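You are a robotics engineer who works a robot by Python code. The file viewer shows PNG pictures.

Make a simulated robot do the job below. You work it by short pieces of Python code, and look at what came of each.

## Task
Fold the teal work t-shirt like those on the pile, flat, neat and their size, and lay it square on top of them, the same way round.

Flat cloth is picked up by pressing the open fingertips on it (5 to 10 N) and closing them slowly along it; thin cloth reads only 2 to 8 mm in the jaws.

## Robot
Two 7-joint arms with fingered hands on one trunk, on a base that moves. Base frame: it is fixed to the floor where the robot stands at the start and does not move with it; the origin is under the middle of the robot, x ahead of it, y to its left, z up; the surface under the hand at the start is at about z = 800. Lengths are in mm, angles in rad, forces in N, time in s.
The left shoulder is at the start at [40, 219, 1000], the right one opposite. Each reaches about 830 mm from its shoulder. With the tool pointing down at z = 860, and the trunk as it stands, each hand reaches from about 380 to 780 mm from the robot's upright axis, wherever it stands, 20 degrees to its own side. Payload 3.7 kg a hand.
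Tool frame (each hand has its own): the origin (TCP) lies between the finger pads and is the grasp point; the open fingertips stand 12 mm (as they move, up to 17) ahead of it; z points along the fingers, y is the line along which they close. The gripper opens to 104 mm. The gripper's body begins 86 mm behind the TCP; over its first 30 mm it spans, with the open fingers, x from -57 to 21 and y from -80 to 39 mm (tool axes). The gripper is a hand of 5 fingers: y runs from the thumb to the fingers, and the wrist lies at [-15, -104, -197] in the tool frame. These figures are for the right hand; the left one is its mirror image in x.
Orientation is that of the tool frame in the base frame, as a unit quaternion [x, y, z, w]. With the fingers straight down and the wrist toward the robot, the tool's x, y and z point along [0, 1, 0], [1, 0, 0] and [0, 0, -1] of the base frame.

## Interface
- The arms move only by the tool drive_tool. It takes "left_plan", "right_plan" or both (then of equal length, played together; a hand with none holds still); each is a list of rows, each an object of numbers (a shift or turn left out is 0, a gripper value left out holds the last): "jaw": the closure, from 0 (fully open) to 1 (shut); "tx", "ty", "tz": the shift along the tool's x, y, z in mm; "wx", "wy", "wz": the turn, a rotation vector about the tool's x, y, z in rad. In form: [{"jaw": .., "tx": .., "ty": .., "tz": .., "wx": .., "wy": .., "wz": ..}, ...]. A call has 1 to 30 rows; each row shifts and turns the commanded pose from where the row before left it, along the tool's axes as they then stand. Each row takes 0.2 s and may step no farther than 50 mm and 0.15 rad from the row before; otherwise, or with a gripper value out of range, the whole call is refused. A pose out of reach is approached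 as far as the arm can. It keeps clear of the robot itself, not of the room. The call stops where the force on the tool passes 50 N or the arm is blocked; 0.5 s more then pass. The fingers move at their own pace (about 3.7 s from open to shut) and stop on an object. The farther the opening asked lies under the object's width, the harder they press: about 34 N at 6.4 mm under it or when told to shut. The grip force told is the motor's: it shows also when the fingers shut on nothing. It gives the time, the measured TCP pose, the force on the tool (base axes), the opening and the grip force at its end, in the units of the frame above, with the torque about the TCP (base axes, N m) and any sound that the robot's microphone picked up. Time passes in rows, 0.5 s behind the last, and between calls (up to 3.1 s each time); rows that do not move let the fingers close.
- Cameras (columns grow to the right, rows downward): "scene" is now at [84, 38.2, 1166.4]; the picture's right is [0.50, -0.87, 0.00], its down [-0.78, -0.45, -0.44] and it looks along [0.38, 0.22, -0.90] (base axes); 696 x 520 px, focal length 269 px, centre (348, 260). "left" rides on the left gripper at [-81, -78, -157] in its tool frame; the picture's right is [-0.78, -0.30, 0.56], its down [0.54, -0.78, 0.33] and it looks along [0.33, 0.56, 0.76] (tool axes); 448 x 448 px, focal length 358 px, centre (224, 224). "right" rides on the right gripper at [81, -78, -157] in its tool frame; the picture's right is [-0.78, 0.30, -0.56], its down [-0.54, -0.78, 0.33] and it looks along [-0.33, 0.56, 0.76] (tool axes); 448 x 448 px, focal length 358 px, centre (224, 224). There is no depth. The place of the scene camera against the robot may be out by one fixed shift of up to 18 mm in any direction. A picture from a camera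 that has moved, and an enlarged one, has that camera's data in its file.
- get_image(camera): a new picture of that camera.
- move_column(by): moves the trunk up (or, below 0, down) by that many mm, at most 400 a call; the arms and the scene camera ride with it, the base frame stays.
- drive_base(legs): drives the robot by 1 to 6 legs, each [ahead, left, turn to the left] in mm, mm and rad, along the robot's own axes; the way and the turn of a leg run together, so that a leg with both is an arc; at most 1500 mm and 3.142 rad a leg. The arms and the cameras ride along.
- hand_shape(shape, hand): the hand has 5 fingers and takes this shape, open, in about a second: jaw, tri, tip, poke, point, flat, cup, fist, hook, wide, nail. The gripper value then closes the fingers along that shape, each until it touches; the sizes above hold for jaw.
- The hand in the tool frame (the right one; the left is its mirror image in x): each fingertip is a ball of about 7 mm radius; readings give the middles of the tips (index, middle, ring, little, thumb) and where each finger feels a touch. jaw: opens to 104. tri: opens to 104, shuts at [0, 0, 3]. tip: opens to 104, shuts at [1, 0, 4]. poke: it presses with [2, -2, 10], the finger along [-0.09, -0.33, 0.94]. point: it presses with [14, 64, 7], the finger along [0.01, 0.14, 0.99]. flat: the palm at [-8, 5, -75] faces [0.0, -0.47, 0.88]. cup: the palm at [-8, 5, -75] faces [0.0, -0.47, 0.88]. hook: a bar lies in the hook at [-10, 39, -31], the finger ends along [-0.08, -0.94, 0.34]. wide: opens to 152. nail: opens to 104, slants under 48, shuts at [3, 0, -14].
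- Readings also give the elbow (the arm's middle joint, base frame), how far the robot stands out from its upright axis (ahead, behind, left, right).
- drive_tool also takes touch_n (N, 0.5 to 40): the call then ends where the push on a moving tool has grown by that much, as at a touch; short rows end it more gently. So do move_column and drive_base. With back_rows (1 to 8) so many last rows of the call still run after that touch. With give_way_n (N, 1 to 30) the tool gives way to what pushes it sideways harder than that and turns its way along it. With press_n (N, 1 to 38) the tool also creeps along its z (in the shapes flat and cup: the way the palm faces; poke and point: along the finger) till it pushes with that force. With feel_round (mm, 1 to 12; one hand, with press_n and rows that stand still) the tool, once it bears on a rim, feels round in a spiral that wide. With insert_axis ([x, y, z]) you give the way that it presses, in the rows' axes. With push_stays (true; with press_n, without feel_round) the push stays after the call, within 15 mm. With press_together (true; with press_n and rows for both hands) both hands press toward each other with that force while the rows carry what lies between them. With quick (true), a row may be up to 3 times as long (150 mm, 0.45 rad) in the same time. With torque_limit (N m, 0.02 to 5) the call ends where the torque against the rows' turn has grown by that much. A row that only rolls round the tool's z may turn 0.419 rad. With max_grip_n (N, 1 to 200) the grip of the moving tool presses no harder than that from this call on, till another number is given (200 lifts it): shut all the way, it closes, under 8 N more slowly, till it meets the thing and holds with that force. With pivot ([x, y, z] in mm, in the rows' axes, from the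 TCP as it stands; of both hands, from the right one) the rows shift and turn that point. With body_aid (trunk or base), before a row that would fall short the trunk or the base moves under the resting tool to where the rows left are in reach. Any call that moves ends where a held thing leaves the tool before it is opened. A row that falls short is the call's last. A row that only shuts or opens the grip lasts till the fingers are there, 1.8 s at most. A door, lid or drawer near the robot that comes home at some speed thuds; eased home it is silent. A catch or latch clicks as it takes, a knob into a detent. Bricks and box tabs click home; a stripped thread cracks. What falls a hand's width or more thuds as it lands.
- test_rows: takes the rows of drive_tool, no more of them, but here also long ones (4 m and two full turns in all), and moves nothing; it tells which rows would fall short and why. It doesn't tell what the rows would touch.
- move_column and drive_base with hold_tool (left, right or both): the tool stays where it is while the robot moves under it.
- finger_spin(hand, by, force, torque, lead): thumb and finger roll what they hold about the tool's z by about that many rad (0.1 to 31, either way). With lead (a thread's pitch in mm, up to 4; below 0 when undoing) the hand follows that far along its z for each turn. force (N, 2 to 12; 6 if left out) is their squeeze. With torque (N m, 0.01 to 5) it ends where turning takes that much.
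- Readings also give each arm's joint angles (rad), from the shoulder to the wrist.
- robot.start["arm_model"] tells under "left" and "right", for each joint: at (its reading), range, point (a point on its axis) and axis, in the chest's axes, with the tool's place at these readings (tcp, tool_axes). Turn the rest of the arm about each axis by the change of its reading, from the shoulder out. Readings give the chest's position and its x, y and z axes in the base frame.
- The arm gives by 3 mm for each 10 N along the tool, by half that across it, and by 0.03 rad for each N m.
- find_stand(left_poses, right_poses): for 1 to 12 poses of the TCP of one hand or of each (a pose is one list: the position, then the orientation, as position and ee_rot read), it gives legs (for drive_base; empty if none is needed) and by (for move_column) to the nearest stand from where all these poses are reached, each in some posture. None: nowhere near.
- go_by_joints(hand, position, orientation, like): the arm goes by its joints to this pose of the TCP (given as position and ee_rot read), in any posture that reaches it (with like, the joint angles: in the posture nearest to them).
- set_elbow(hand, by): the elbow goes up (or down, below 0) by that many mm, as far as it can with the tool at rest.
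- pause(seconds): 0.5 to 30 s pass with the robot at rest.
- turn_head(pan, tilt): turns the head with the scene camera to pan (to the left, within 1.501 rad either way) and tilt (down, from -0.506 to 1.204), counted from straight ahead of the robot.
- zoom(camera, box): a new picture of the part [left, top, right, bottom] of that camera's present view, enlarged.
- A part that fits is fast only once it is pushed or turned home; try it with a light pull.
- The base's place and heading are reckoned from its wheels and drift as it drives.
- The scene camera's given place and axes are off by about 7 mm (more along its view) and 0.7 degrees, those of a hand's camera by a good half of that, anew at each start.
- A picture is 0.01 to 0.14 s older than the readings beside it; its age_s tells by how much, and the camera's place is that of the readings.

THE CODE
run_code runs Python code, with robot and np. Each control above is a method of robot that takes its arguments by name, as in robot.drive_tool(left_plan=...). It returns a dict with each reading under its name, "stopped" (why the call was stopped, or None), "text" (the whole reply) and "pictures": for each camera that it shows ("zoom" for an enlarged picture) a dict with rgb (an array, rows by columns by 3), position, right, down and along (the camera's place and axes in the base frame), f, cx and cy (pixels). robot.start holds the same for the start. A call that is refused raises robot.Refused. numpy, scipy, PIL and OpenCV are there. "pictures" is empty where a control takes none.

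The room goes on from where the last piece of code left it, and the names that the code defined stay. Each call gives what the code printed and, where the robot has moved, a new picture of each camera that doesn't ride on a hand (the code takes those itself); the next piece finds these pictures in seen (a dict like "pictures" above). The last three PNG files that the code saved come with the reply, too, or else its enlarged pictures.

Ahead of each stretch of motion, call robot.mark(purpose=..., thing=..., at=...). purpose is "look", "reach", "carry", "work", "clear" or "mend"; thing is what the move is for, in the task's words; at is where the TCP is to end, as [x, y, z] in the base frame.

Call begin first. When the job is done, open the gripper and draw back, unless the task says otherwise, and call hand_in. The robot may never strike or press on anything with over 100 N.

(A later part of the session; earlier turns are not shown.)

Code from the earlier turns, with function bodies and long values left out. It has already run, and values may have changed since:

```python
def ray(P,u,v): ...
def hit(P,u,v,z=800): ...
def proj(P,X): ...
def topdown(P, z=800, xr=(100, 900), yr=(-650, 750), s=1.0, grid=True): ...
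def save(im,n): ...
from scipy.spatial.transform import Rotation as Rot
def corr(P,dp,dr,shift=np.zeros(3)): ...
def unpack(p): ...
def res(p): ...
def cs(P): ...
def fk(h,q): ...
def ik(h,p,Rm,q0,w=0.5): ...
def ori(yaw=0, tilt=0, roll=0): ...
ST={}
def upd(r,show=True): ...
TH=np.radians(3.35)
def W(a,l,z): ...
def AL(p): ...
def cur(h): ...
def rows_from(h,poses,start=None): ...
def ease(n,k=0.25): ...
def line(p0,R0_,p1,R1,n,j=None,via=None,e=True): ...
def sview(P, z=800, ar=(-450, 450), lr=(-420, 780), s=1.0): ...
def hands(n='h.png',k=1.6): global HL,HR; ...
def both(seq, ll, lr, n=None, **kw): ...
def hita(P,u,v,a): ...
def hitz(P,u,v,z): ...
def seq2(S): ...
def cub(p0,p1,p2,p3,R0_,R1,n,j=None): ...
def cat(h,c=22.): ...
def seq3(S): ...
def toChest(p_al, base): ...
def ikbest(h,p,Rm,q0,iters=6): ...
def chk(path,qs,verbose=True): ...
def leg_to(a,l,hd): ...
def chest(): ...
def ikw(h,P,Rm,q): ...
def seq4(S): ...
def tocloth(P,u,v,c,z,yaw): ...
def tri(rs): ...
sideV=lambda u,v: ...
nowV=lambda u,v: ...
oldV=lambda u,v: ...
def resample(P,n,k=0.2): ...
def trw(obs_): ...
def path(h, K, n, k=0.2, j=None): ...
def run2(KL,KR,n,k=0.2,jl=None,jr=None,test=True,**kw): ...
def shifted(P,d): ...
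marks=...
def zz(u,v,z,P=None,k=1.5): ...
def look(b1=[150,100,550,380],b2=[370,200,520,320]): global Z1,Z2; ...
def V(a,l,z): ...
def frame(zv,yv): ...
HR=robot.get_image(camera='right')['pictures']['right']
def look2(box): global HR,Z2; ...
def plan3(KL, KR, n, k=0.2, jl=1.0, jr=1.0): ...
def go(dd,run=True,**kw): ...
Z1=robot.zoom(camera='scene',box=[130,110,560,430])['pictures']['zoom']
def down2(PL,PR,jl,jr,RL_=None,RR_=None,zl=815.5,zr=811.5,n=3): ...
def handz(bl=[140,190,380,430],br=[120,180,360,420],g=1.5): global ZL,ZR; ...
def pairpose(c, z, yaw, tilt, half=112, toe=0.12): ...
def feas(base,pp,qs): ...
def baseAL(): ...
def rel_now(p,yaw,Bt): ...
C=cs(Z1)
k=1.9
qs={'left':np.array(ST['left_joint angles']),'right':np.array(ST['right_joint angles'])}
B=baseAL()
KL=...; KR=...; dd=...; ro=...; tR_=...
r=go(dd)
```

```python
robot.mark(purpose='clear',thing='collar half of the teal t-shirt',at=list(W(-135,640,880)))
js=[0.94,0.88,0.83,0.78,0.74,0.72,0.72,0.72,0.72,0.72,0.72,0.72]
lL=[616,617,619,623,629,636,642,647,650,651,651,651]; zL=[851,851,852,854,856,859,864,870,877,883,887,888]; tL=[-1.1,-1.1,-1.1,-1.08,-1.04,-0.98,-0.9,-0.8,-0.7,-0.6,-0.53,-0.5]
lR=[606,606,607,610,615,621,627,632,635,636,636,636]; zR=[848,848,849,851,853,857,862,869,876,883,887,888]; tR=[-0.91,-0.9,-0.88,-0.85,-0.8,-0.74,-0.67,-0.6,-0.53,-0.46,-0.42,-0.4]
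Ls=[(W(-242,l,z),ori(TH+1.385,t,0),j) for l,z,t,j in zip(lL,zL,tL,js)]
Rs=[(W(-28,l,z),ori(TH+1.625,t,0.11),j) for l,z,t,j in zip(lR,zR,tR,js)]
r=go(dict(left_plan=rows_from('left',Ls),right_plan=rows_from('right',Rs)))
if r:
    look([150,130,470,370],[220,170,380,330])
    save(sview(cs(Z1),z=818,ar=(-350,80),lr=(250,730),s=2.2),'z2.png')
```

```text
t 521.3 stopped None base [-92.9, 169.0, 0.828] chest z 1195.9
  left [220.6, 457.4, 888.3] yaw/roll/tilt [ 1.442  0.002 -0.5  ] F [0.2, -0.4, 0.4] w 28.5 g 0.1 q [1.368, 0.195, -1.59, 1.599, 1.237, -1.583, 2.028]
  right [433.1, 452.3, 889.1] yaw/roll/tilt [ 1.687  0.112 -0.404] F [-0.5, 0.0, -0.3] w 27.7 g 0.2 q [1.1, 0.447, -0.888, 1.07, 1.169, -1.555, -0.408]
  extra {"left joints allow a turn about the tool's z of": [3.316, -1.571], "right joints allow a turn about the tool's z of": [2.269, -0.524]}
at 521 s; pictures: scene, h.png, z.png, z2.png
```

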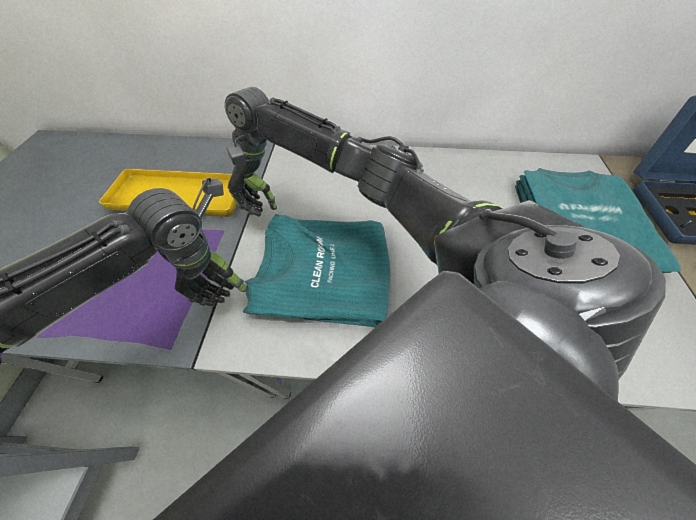

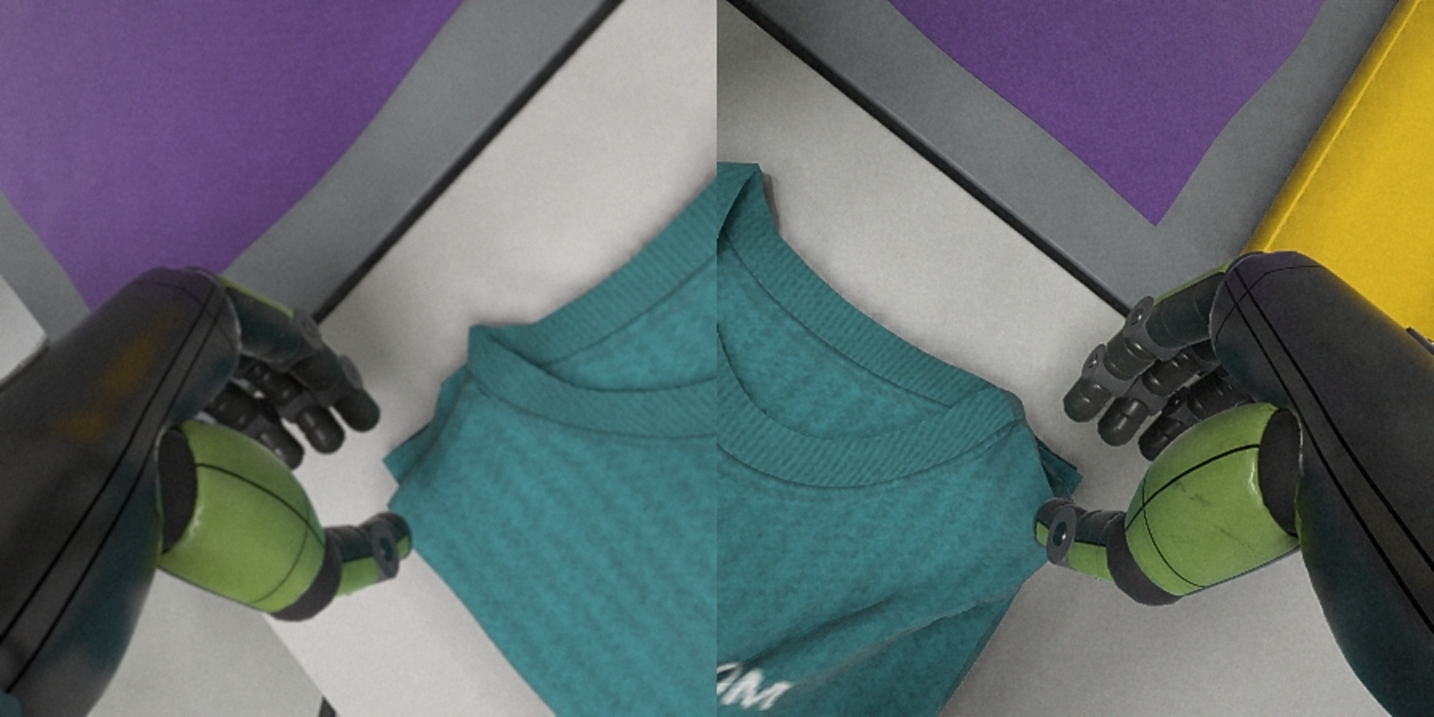

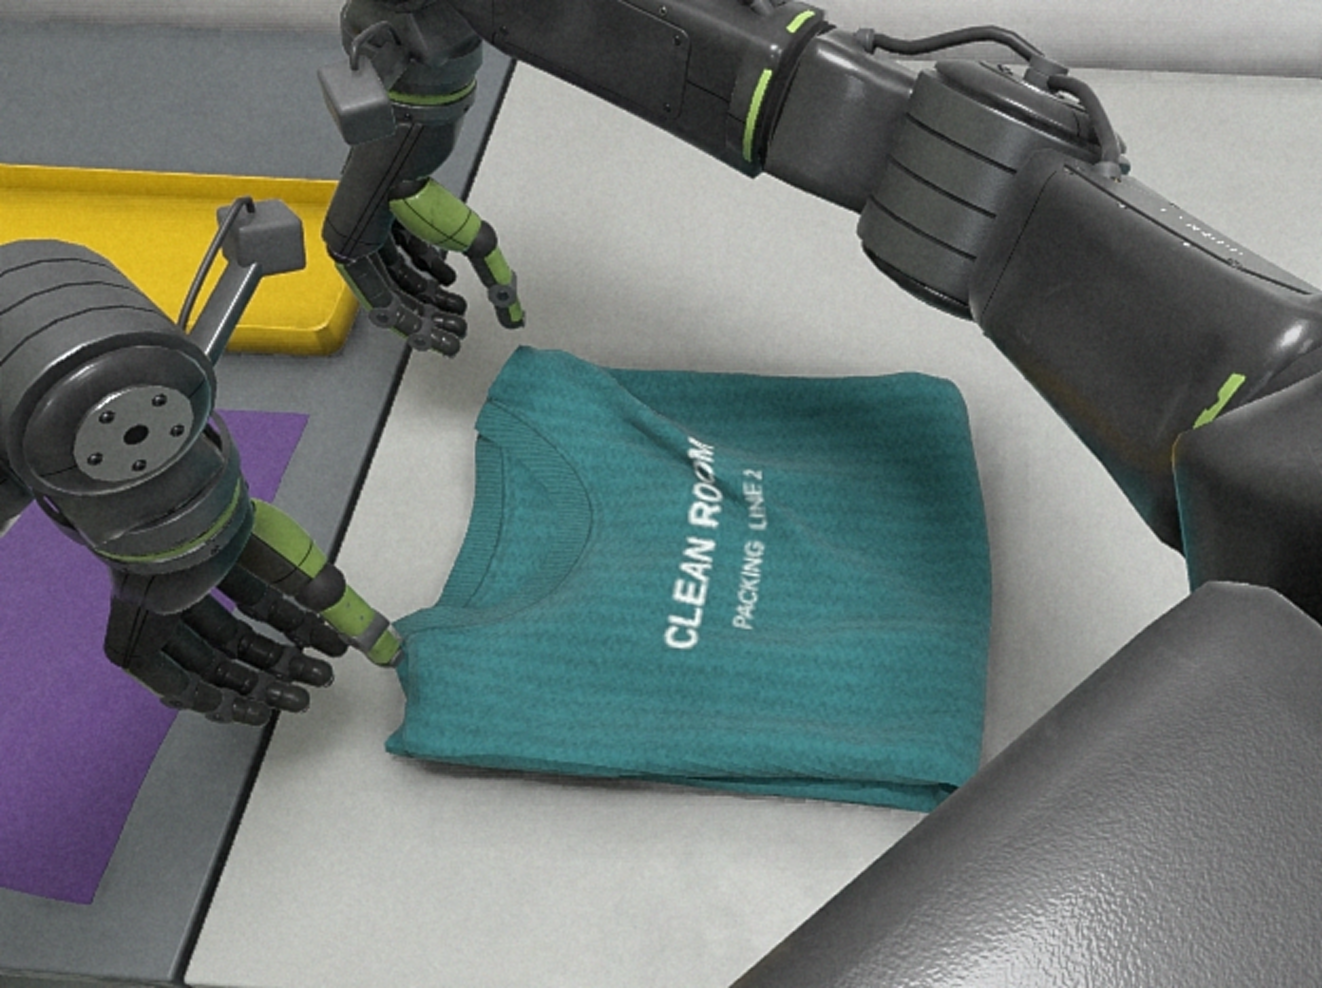

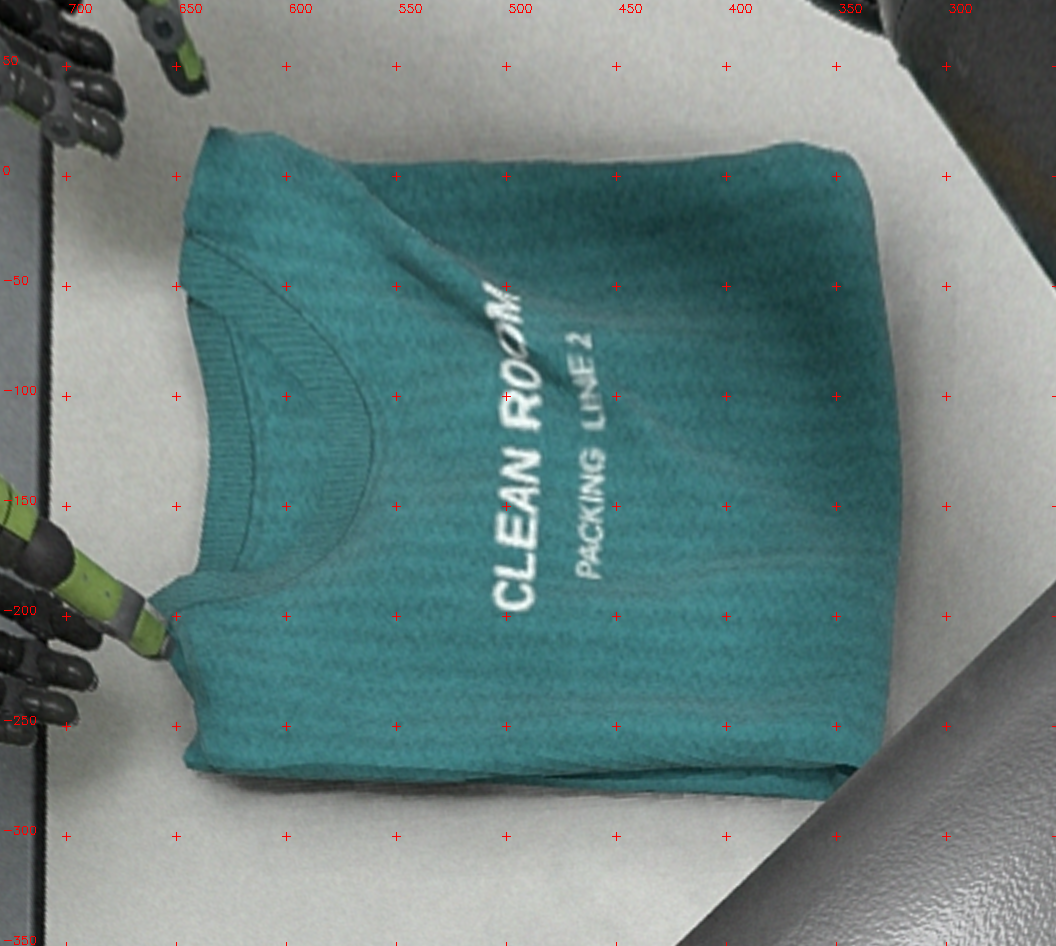

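```python
robot.mark(purpose='reach',thing='folded teal t-shirt',at=list(W(-132,574,825)))
KL=[(-241,615,890,1.42,-0.25,0),(-240,580,878,1.45,-0.02,0),(-240,574,862,1.45,0,0)]
KR=[(-28,608,890,1.66,-0.2,0.05),(-27,579,880,1.69,-0.02,0),(-27,574,864,1.69,0,0)]
n=10; js=np.r_[np.linspace(0.67,0.35,8),0.35,0.35]
r=go(plan3(KL,KR,n,jl=js,jr=js))
if r:
    look([150,130,470,370],[220,170,380,330])
    save(np.hstack([marks('left',HL,820,(-310,-150),(490,690),4),marks('right',HR,820,(-110,50),(490,690),4)]),'z2.png')
    print(ST['left_fingertips'],ST['right_fingertips'])
```

```text
t 523.8 stopped None base [-92.9, 169.0, 0.828] chest z 1195.5
  left [227.1, 380.5, 862.0] yaw/roll/tilt [ 1.515  0.006 -0.002] F [-0.6, 0.1, 0.8] w 67.4 g 0.1 q [1.258, -0.197, -1.747, 1.573, 0.864, -1.976, 2.436]
  right [439.0, 393.0, 864.6] yaw/roll/tilt [ 1.745  0.    -0.   ] F [-0.2, -0.3, 0.1] w 68.5 g 0.0 q [0.702, 0.812, -0.679, 1.55, 1.318, -1.145, -0.532]
  extra {"left joints allow a turn about the tool's z of": [2.269, -0.698], "right joints allow a turn about the tool's z of": [2.094, -2.443]}
[[-5.7, 40.9, 4.1], [11.6, 40.4, 3.6], [28.3, 40.6, 0.3], [43.4, 43.3, -12.3], [-0.7, -40.8, 2.8]] [[6.6, 41.6, 4.3], [-10.6, 41.2, 4.0], [-28.4, 42.3, -0.4], [-42.3, 42.4, -12.7], [-0.3, -42.4, 2.9]]
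at 524 s; pictures: scene, h.png, z.png, z2.png
```

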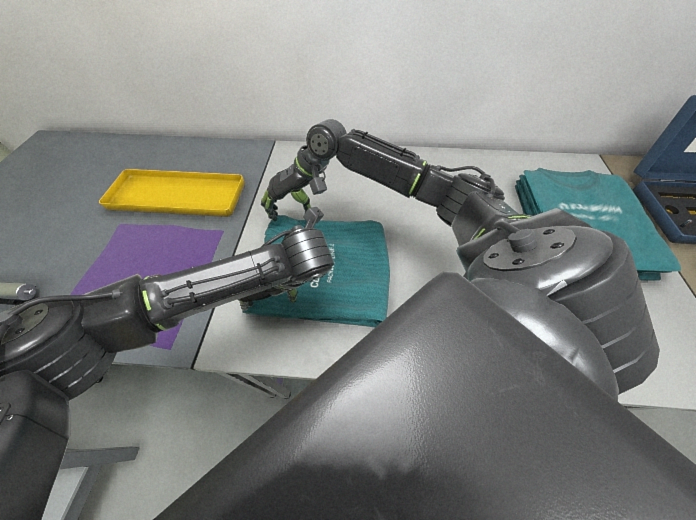

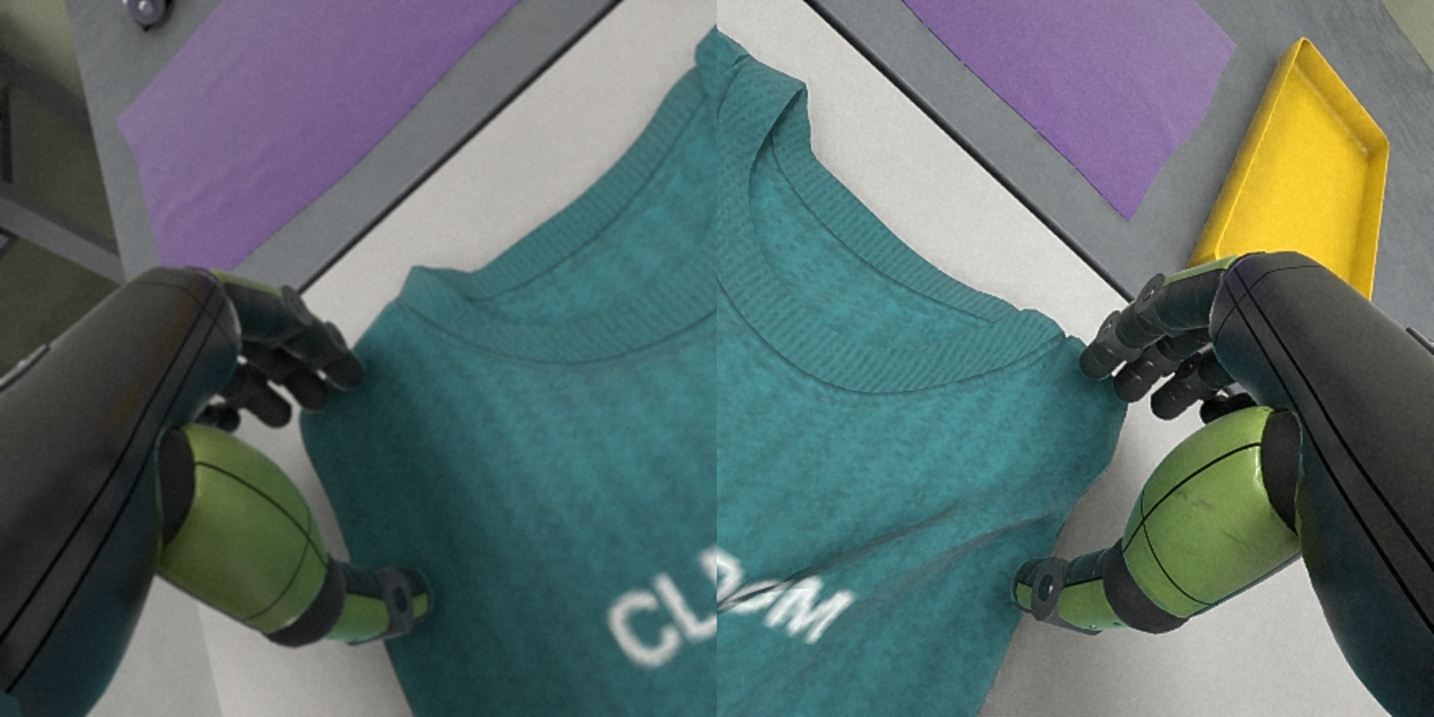

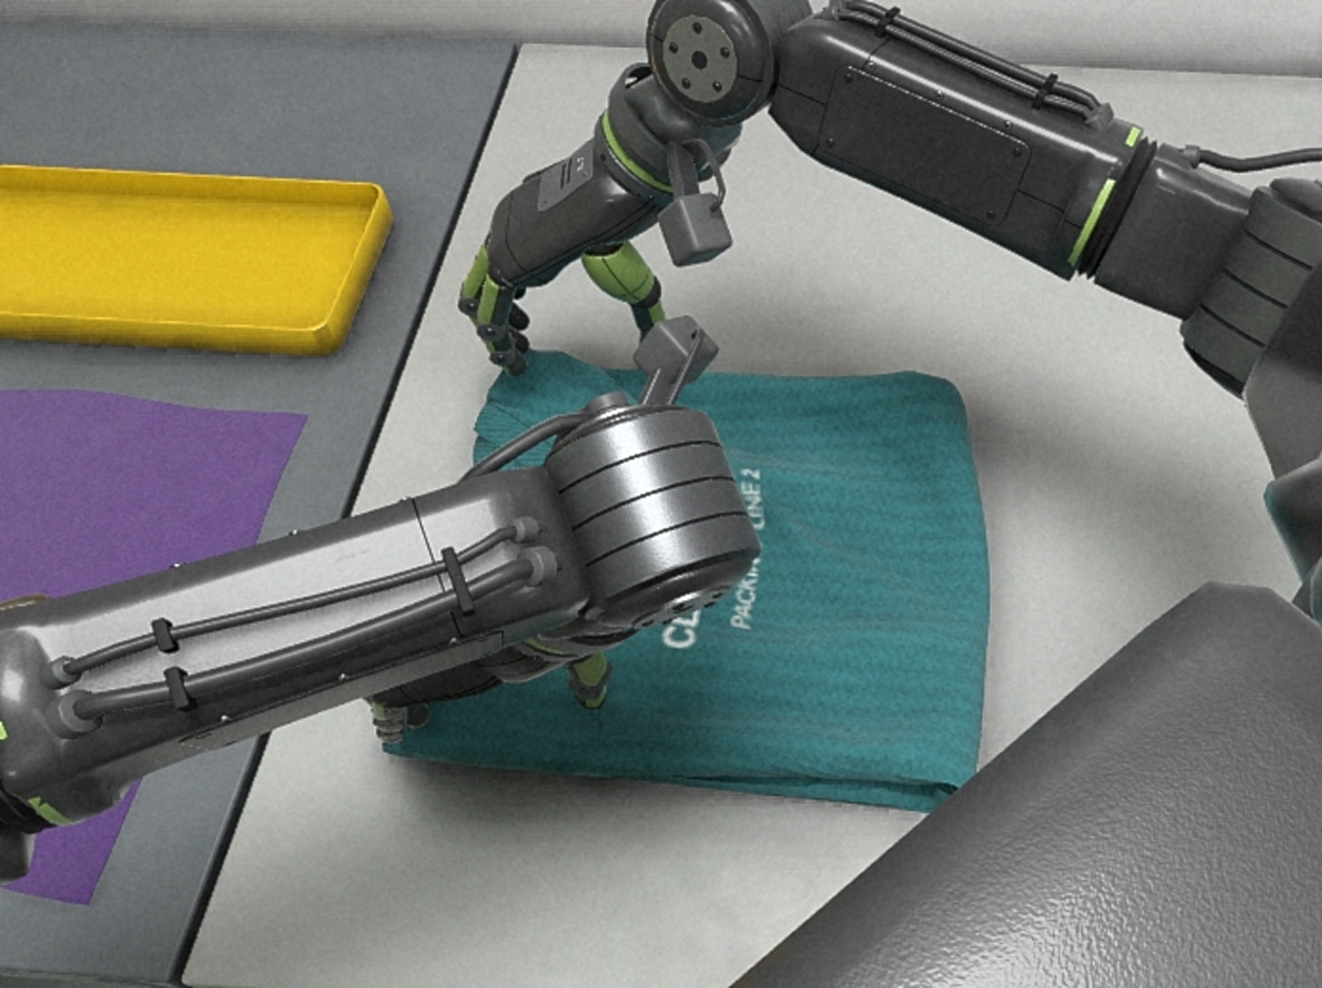

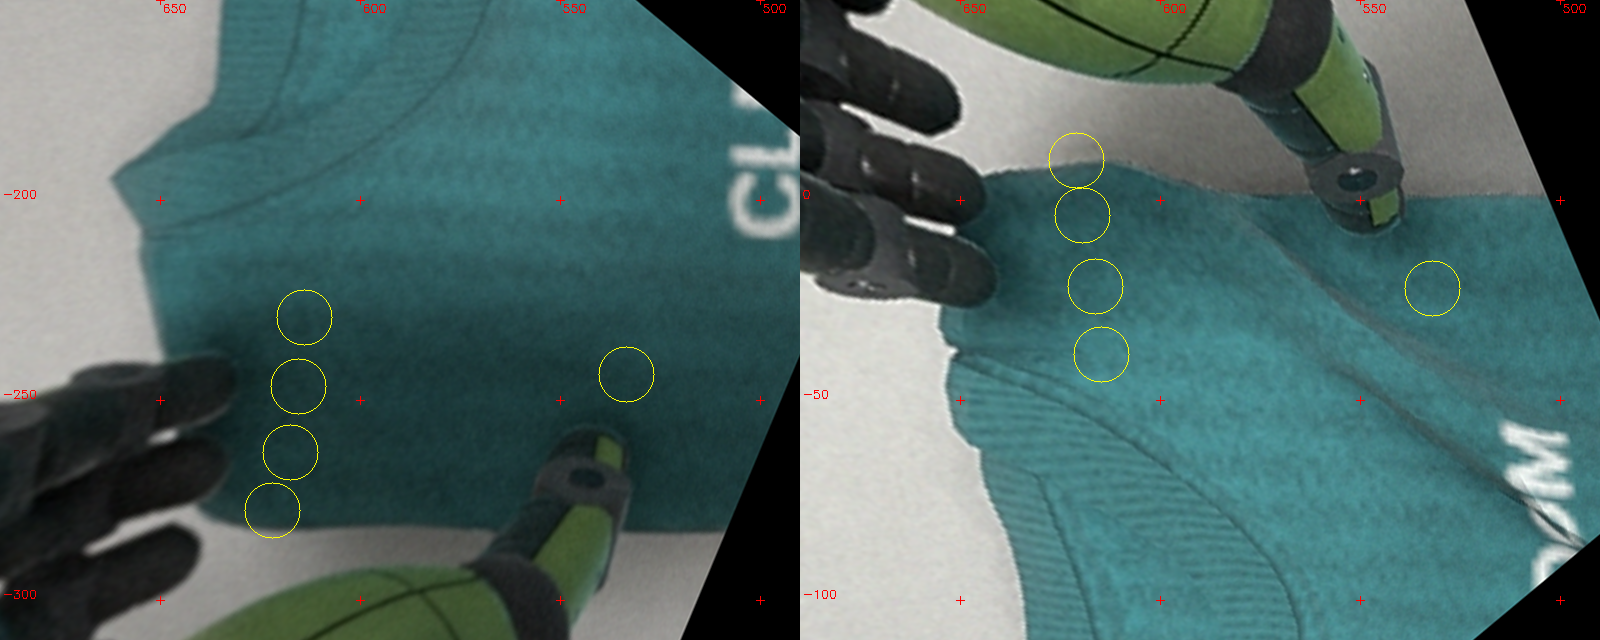

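```python
r=down2((-240,573),(-31,572),0.35,0.35,zl=825,zr=819.5,n=4)
hands()
print(r.get('left_touch'),r.get('right_touch'))
```

```text
t 527.1 stopped stopped in row 11 (right hand): the force on the tool changed by as much as was asked; the commanded pose now lies on the row's line, as far along as the tool got base [-92.9, 169.0, 0.828] chest z 1196.3
  left [226.6, 379.5, 824.7] yaw/roll/tilt [ 1.515  0.006 -0.   ] F [-0.6, 0.0, 2.7] w 65.6 g 0.0 q [1.1, -0.188, -1.719, 1.506, 0.675, -1.981, 2.358]
  right [435.6, 391.1, 819.1] yaw/roll/tilt [ 1.747 -0.     0.002] F [-0.1, -0.2, 2.3] w 65.4 g 0.0 q [0.634, 0.78, -0.695, 1.485, 1.299, -1.058, -0.6]
  extra {"left joints allow a turn about the tool's z of": [2.269, -0.873], "right joints allow a turn about the tool's z of": [2.269, -2.269], 'stopped in row 11 (right hand)': "the force on the tool changed by as much as was asked; the commanded pose now lies on the row's line, as far along as the tool got"}
None None
at 527 s; pictures: scene, h.png
```

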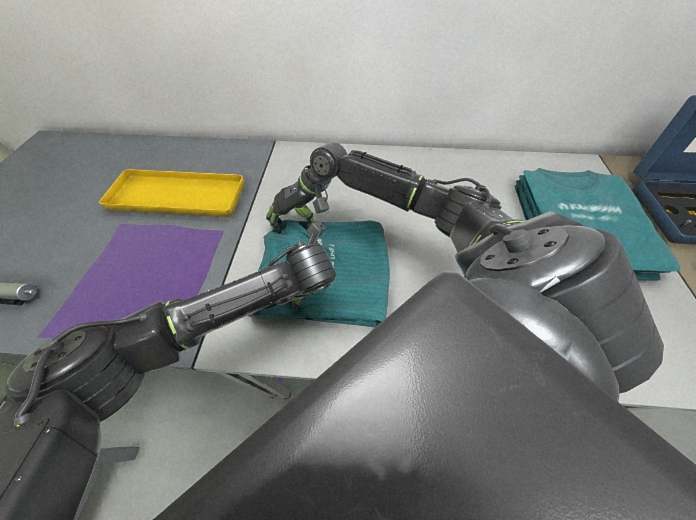

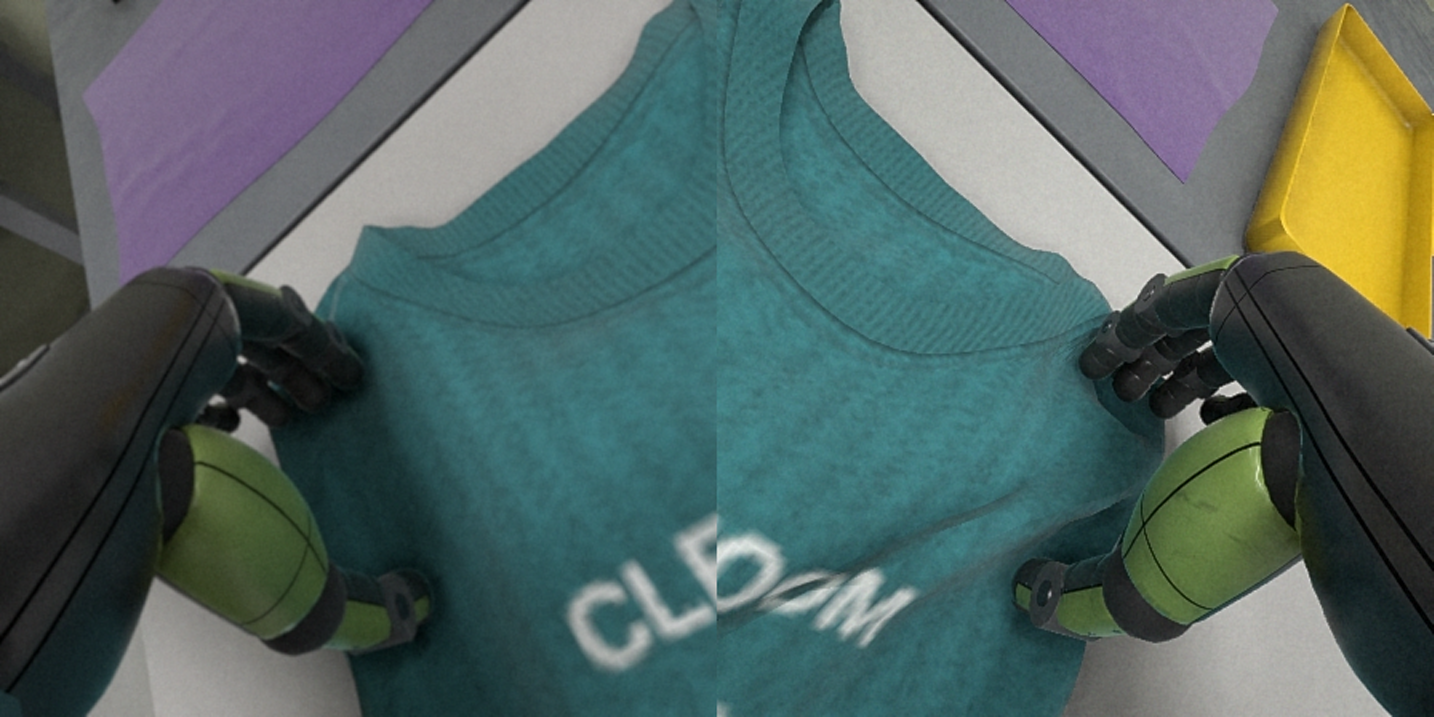

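```python
js=[0.35]*5+list(np.linspace(0.386,1,18))+[1.0]*3
def mk(h,yaw):
    p,R=cur(h); R1=Rot.from_rotvec(-0.015*(R@np.array([1,0,0]))*np.sign((np.cross(R[:,0],R[:,1]))[2])*-1).as_matrix()@R
    # choose the sense that lowers the thumb
    for s in (1,-1):
        Rc=R@Rot.from_rotvec([0.015*s,0,0]).as_matrix()
        if (Rc@np.array([0,-40,0]))[2]<(R@np.array([0,-40,0]))[2]: wx=0.015*s
    return [dict(jaw=float(j),wx=(wx if i==0 else 0.0)) for i,j in enumerate(js)]
r=upd(robot.drive_tool(left_plan=mk('left',0),right_plan=mk('right',0),press_n=8))
print(r['left_fingertips'],r['right_fingertips'])
look([150,130,470,370],[220,170,380,330])
```

```text
t 535.7 stopped None base [-92.9, 169.0, 0.828] chest z 1196.6
  left [226.3, 379.5, 821.5] yaw/roll/tilt [ 1.515 -0.002  0.014] F [-2.4, 0.6, 9.3] w 8.3 g 33.7 q [1.093, -0.194, -1.73, 1.496, 0.658, -1.976, 2.363]
  right [434.3, 392.1, 815.9] yaw/roll/tilt [ 1.753 -0.002  0.024] F [-1.7, -0.4, 8.2] w 11.4 g 34.7 q [0.618, 0.777, -0.684, 1.473, 1.316, -1.033, -0.632]
  extra {'left_mean force': [-0.59, 0.33, 7.46], 'right_mean force': [-0.62, 0.08, 7.56], "left joints allow a turn about the tool's z of": [2.269, -0.873], "right joints allow a turn about the tool's z of": [2.443, -2.269]}
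[[-5.5, 15.1, 4.5], [11.8, 11.7, 2.9], [27.9, 7.9, -0.2], [42.4, 8.8, -11.6], [-2.8, -4.6, -0.1]] [[1.4, 15.2, 3.2], [-11.5, 13.9, 3.9], [-26.8, 11.4, -1.1], [-42.0, 10.8, -12.3], [0.4, -8.3, 1.5]]
at 536 s; pictures: scene, h.png, z.png, z2.png
```

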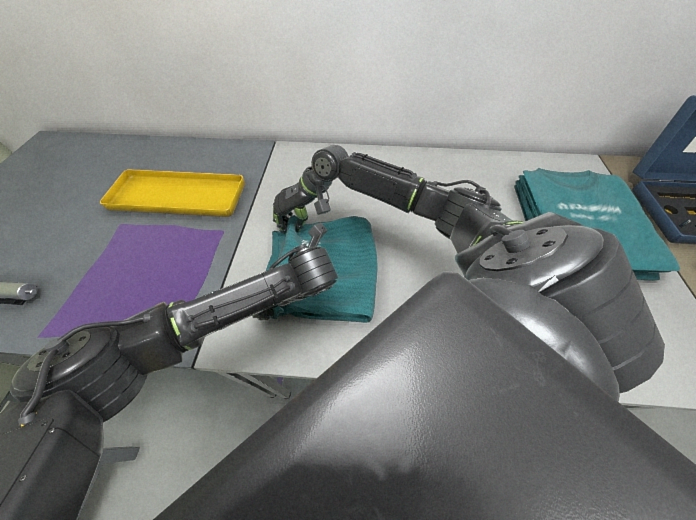

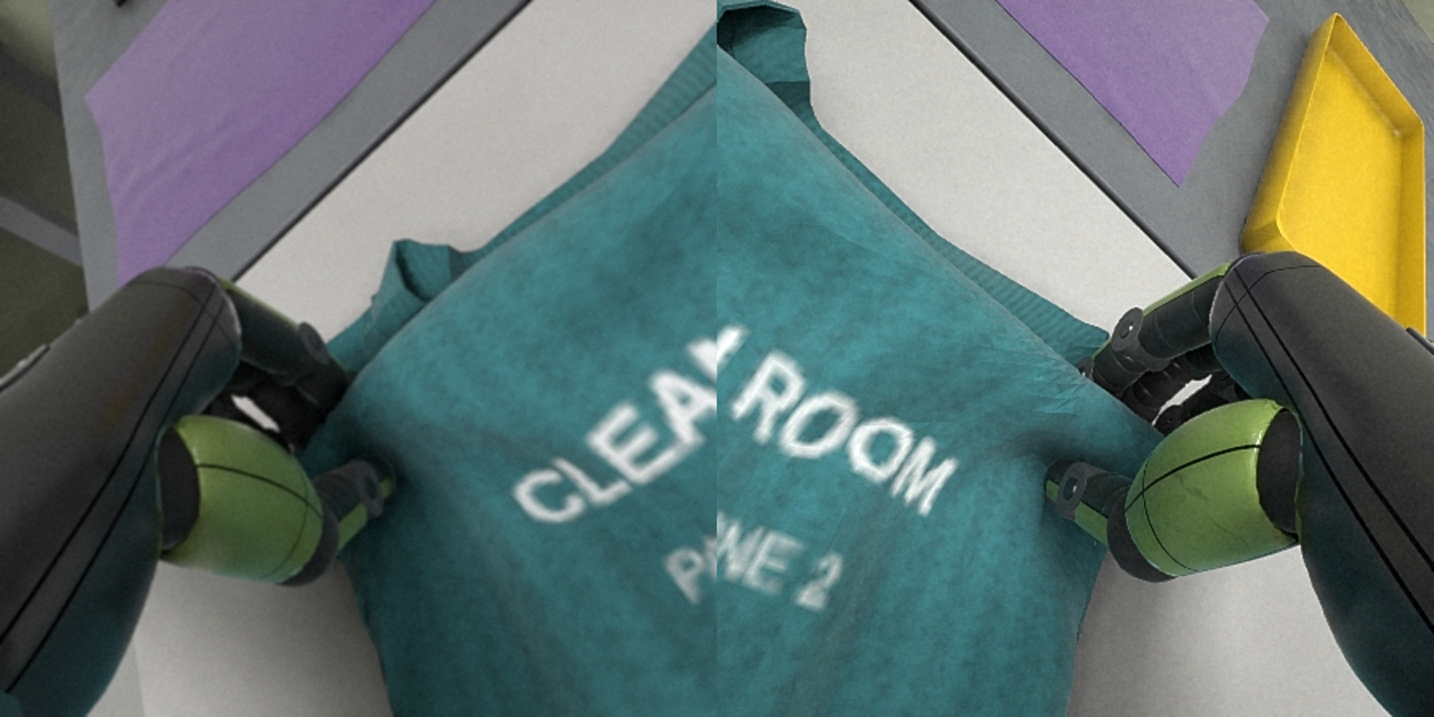

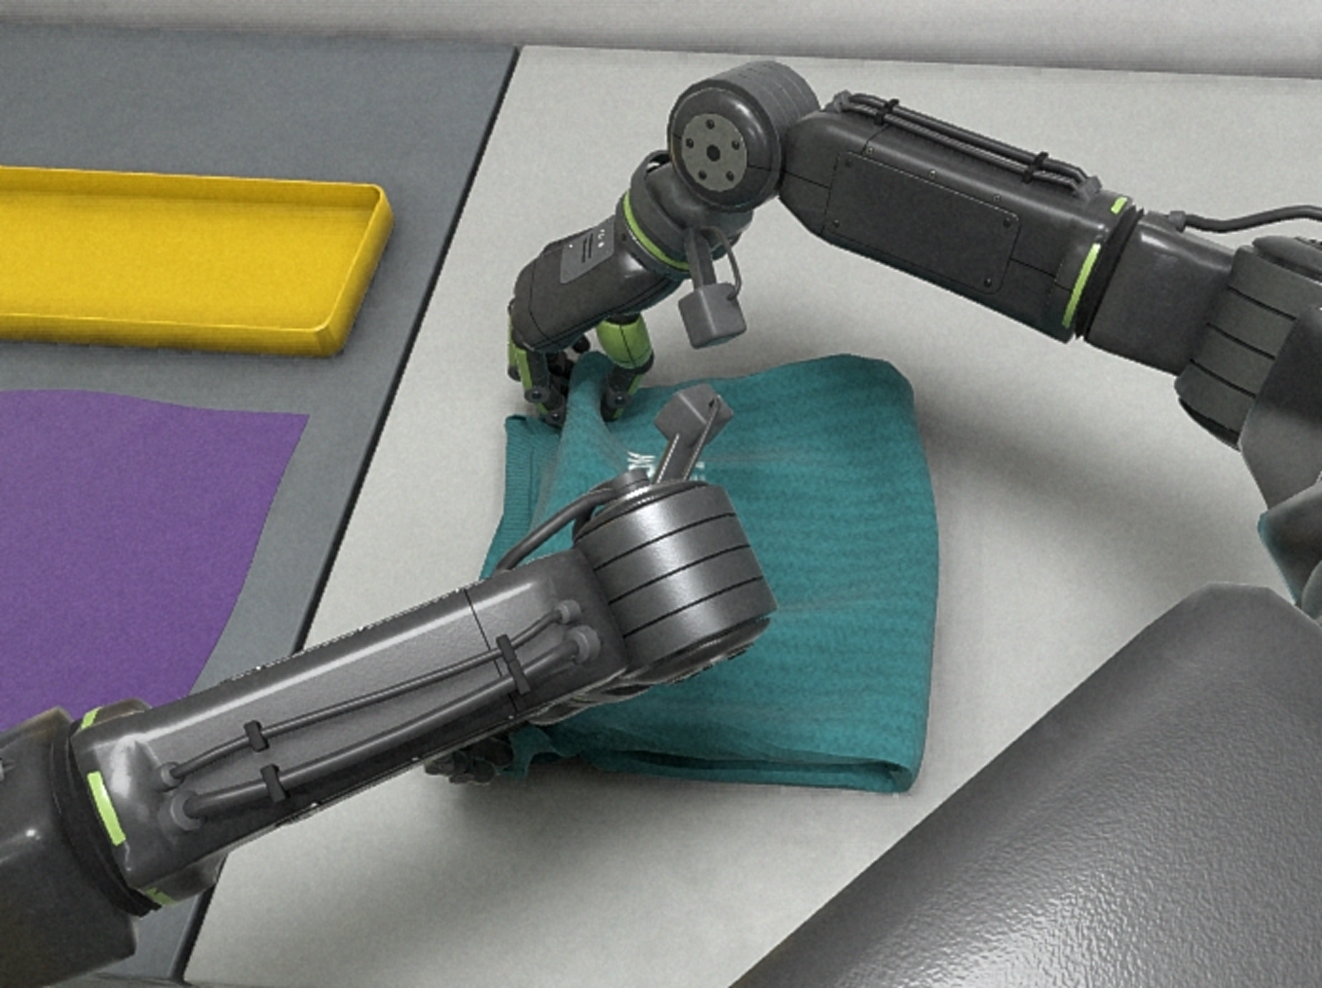

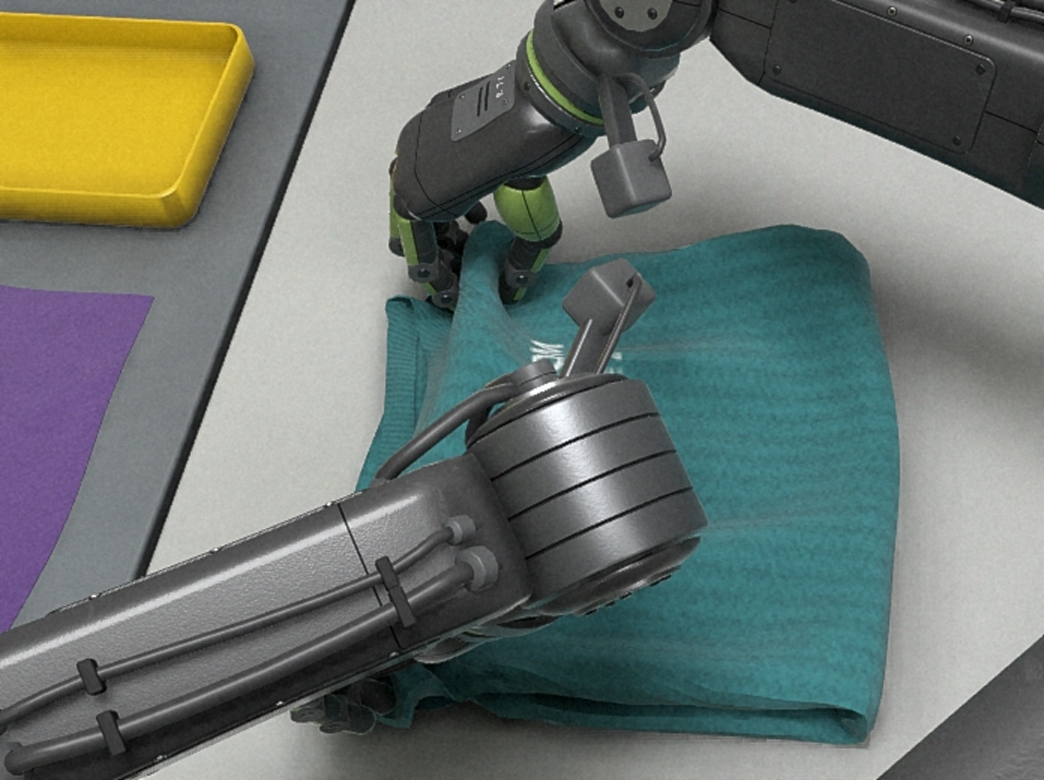

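```python
robot.mark(purpose='carry',thing='folded teal t-shirt',at=list(W(140,-200,875)))
KL=[(-240,574,850,1.44,0.015,0),(-243,585,897,1.38,0.03,0)]
KR=[(-31,573,846,1.68,0.025,0),(-33,572,893,1.62,0.03,0)]
r=go(plan3(KL,KR,9))
if r: look([150,130,470,370],[200,240,340,345])
```

```text
t 538.4 stopped None base [-92.9, 169.0, 0.828] chest z 1196.0
  left [223.4, 391.7, 893.2] yaw/roll/tilt [1.439 0.008 0.026] F [-0.1, 0.0, 0.2] w 6.9 g 33.7 q [1.314, -0.154, -1.71, 1.67, 0.862, -2.014, 2.374]
  right [434.6, 389.8, 888.2] yaw/roll/tilt [1.675 0.003 0.022] F [-0.5, -0.2, -0.4] w 7.4 g 33.9 q [0.691, 0.852, -0.648, 1.644, 1.29, -1.143, -0.4]
  extra {"left joints allow a turn about the tool's z of": [1.92, -0.698], "right joints allow a turn about the tool's z of": [3.142, -2.618]}
at 539 s; pictures: scene, h.png, z.png, z2.png
```

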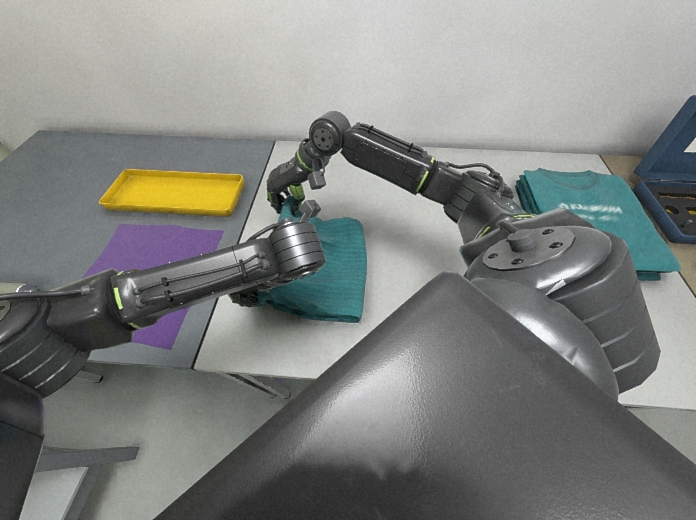

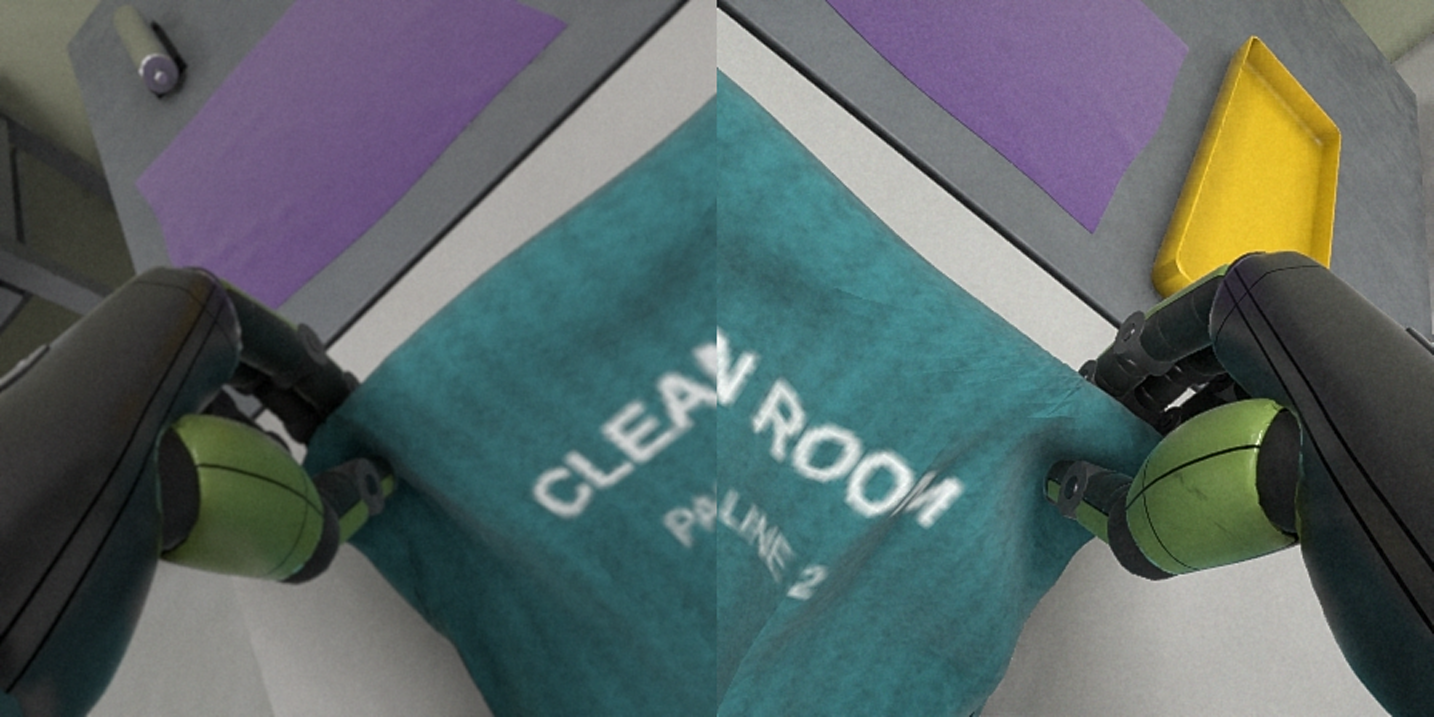

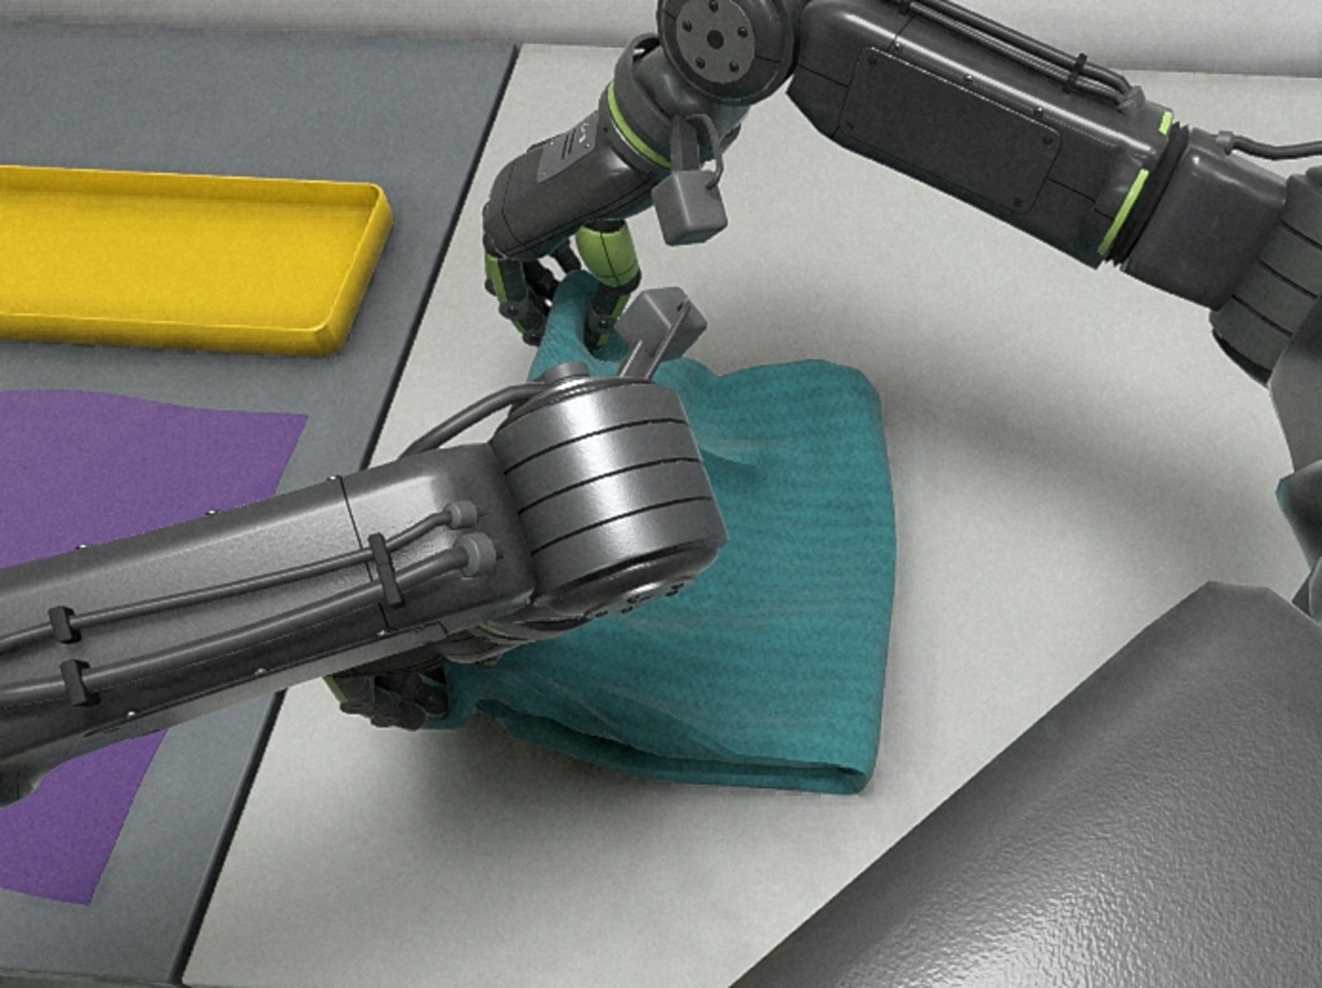

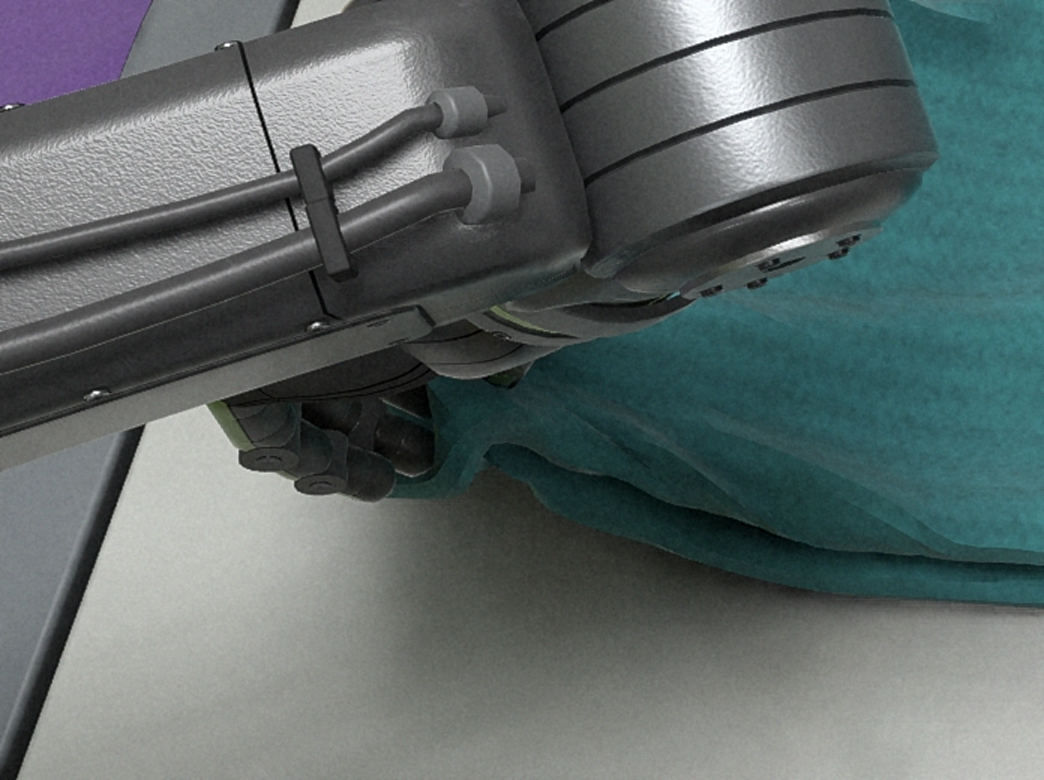

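```python
def pk(ca,cl,z,yaw,tilt,half=105,toe=0.12,dz=2.5):
    return (ca-half*np.sin(yaw),cl+half*np.cos(yaw),z+dz,yaw-toe,tilt,0),(ca+half*np.sin(yaw),cl-half*np.cos(yaw),z-dz,yaw+toe,tilt,0)
def pgo(S,n,run=True,jl=1.0,jr=1.0,**kw):
    K=[pk(*s) for s in S]; return go(plan3([k[0] for k in K],[k[1] for k in K],n,jl=jl,jr=jr),run=run,**kw)
r=pgo([(-145,575,945,1.40,0.1),(-155,572,1005,1.2,0.25)],10)
if r: look([130,110,470,370],[200,150,380,320])
```

```text
t 541.2 stopped None base [-92.9, 169.0, 0.828] chest z 1194.9
  left [211.3, 416.0, 1007.7] yaw/roll/tilt [ 1.142 -0.003  0.257] F [-0.8, 0.1, 0.3] w 6.6 g 33.7 q [1.688, -0.08, -1.724, 1.99, 0.958, -2.014, 2.285]
  right [411.1, 351.4, 1001.4] yaw/roll/tilt [ 1.383 -0.001  0.248] F [-0.7, 0.0, -0.6] w 7.0 g 34.3 q [0.518, 1.136, -0.405, 2.108, 1.185, -1.004, 0.154]
  extra {"left joints allow a turn about the tool's z of": [5.061, -0.698], "right joints allow a turn about the tool's z of": [2.443, -3.316]}
at 542 s; pictures: scene, h.png, z.png, z2.png
```

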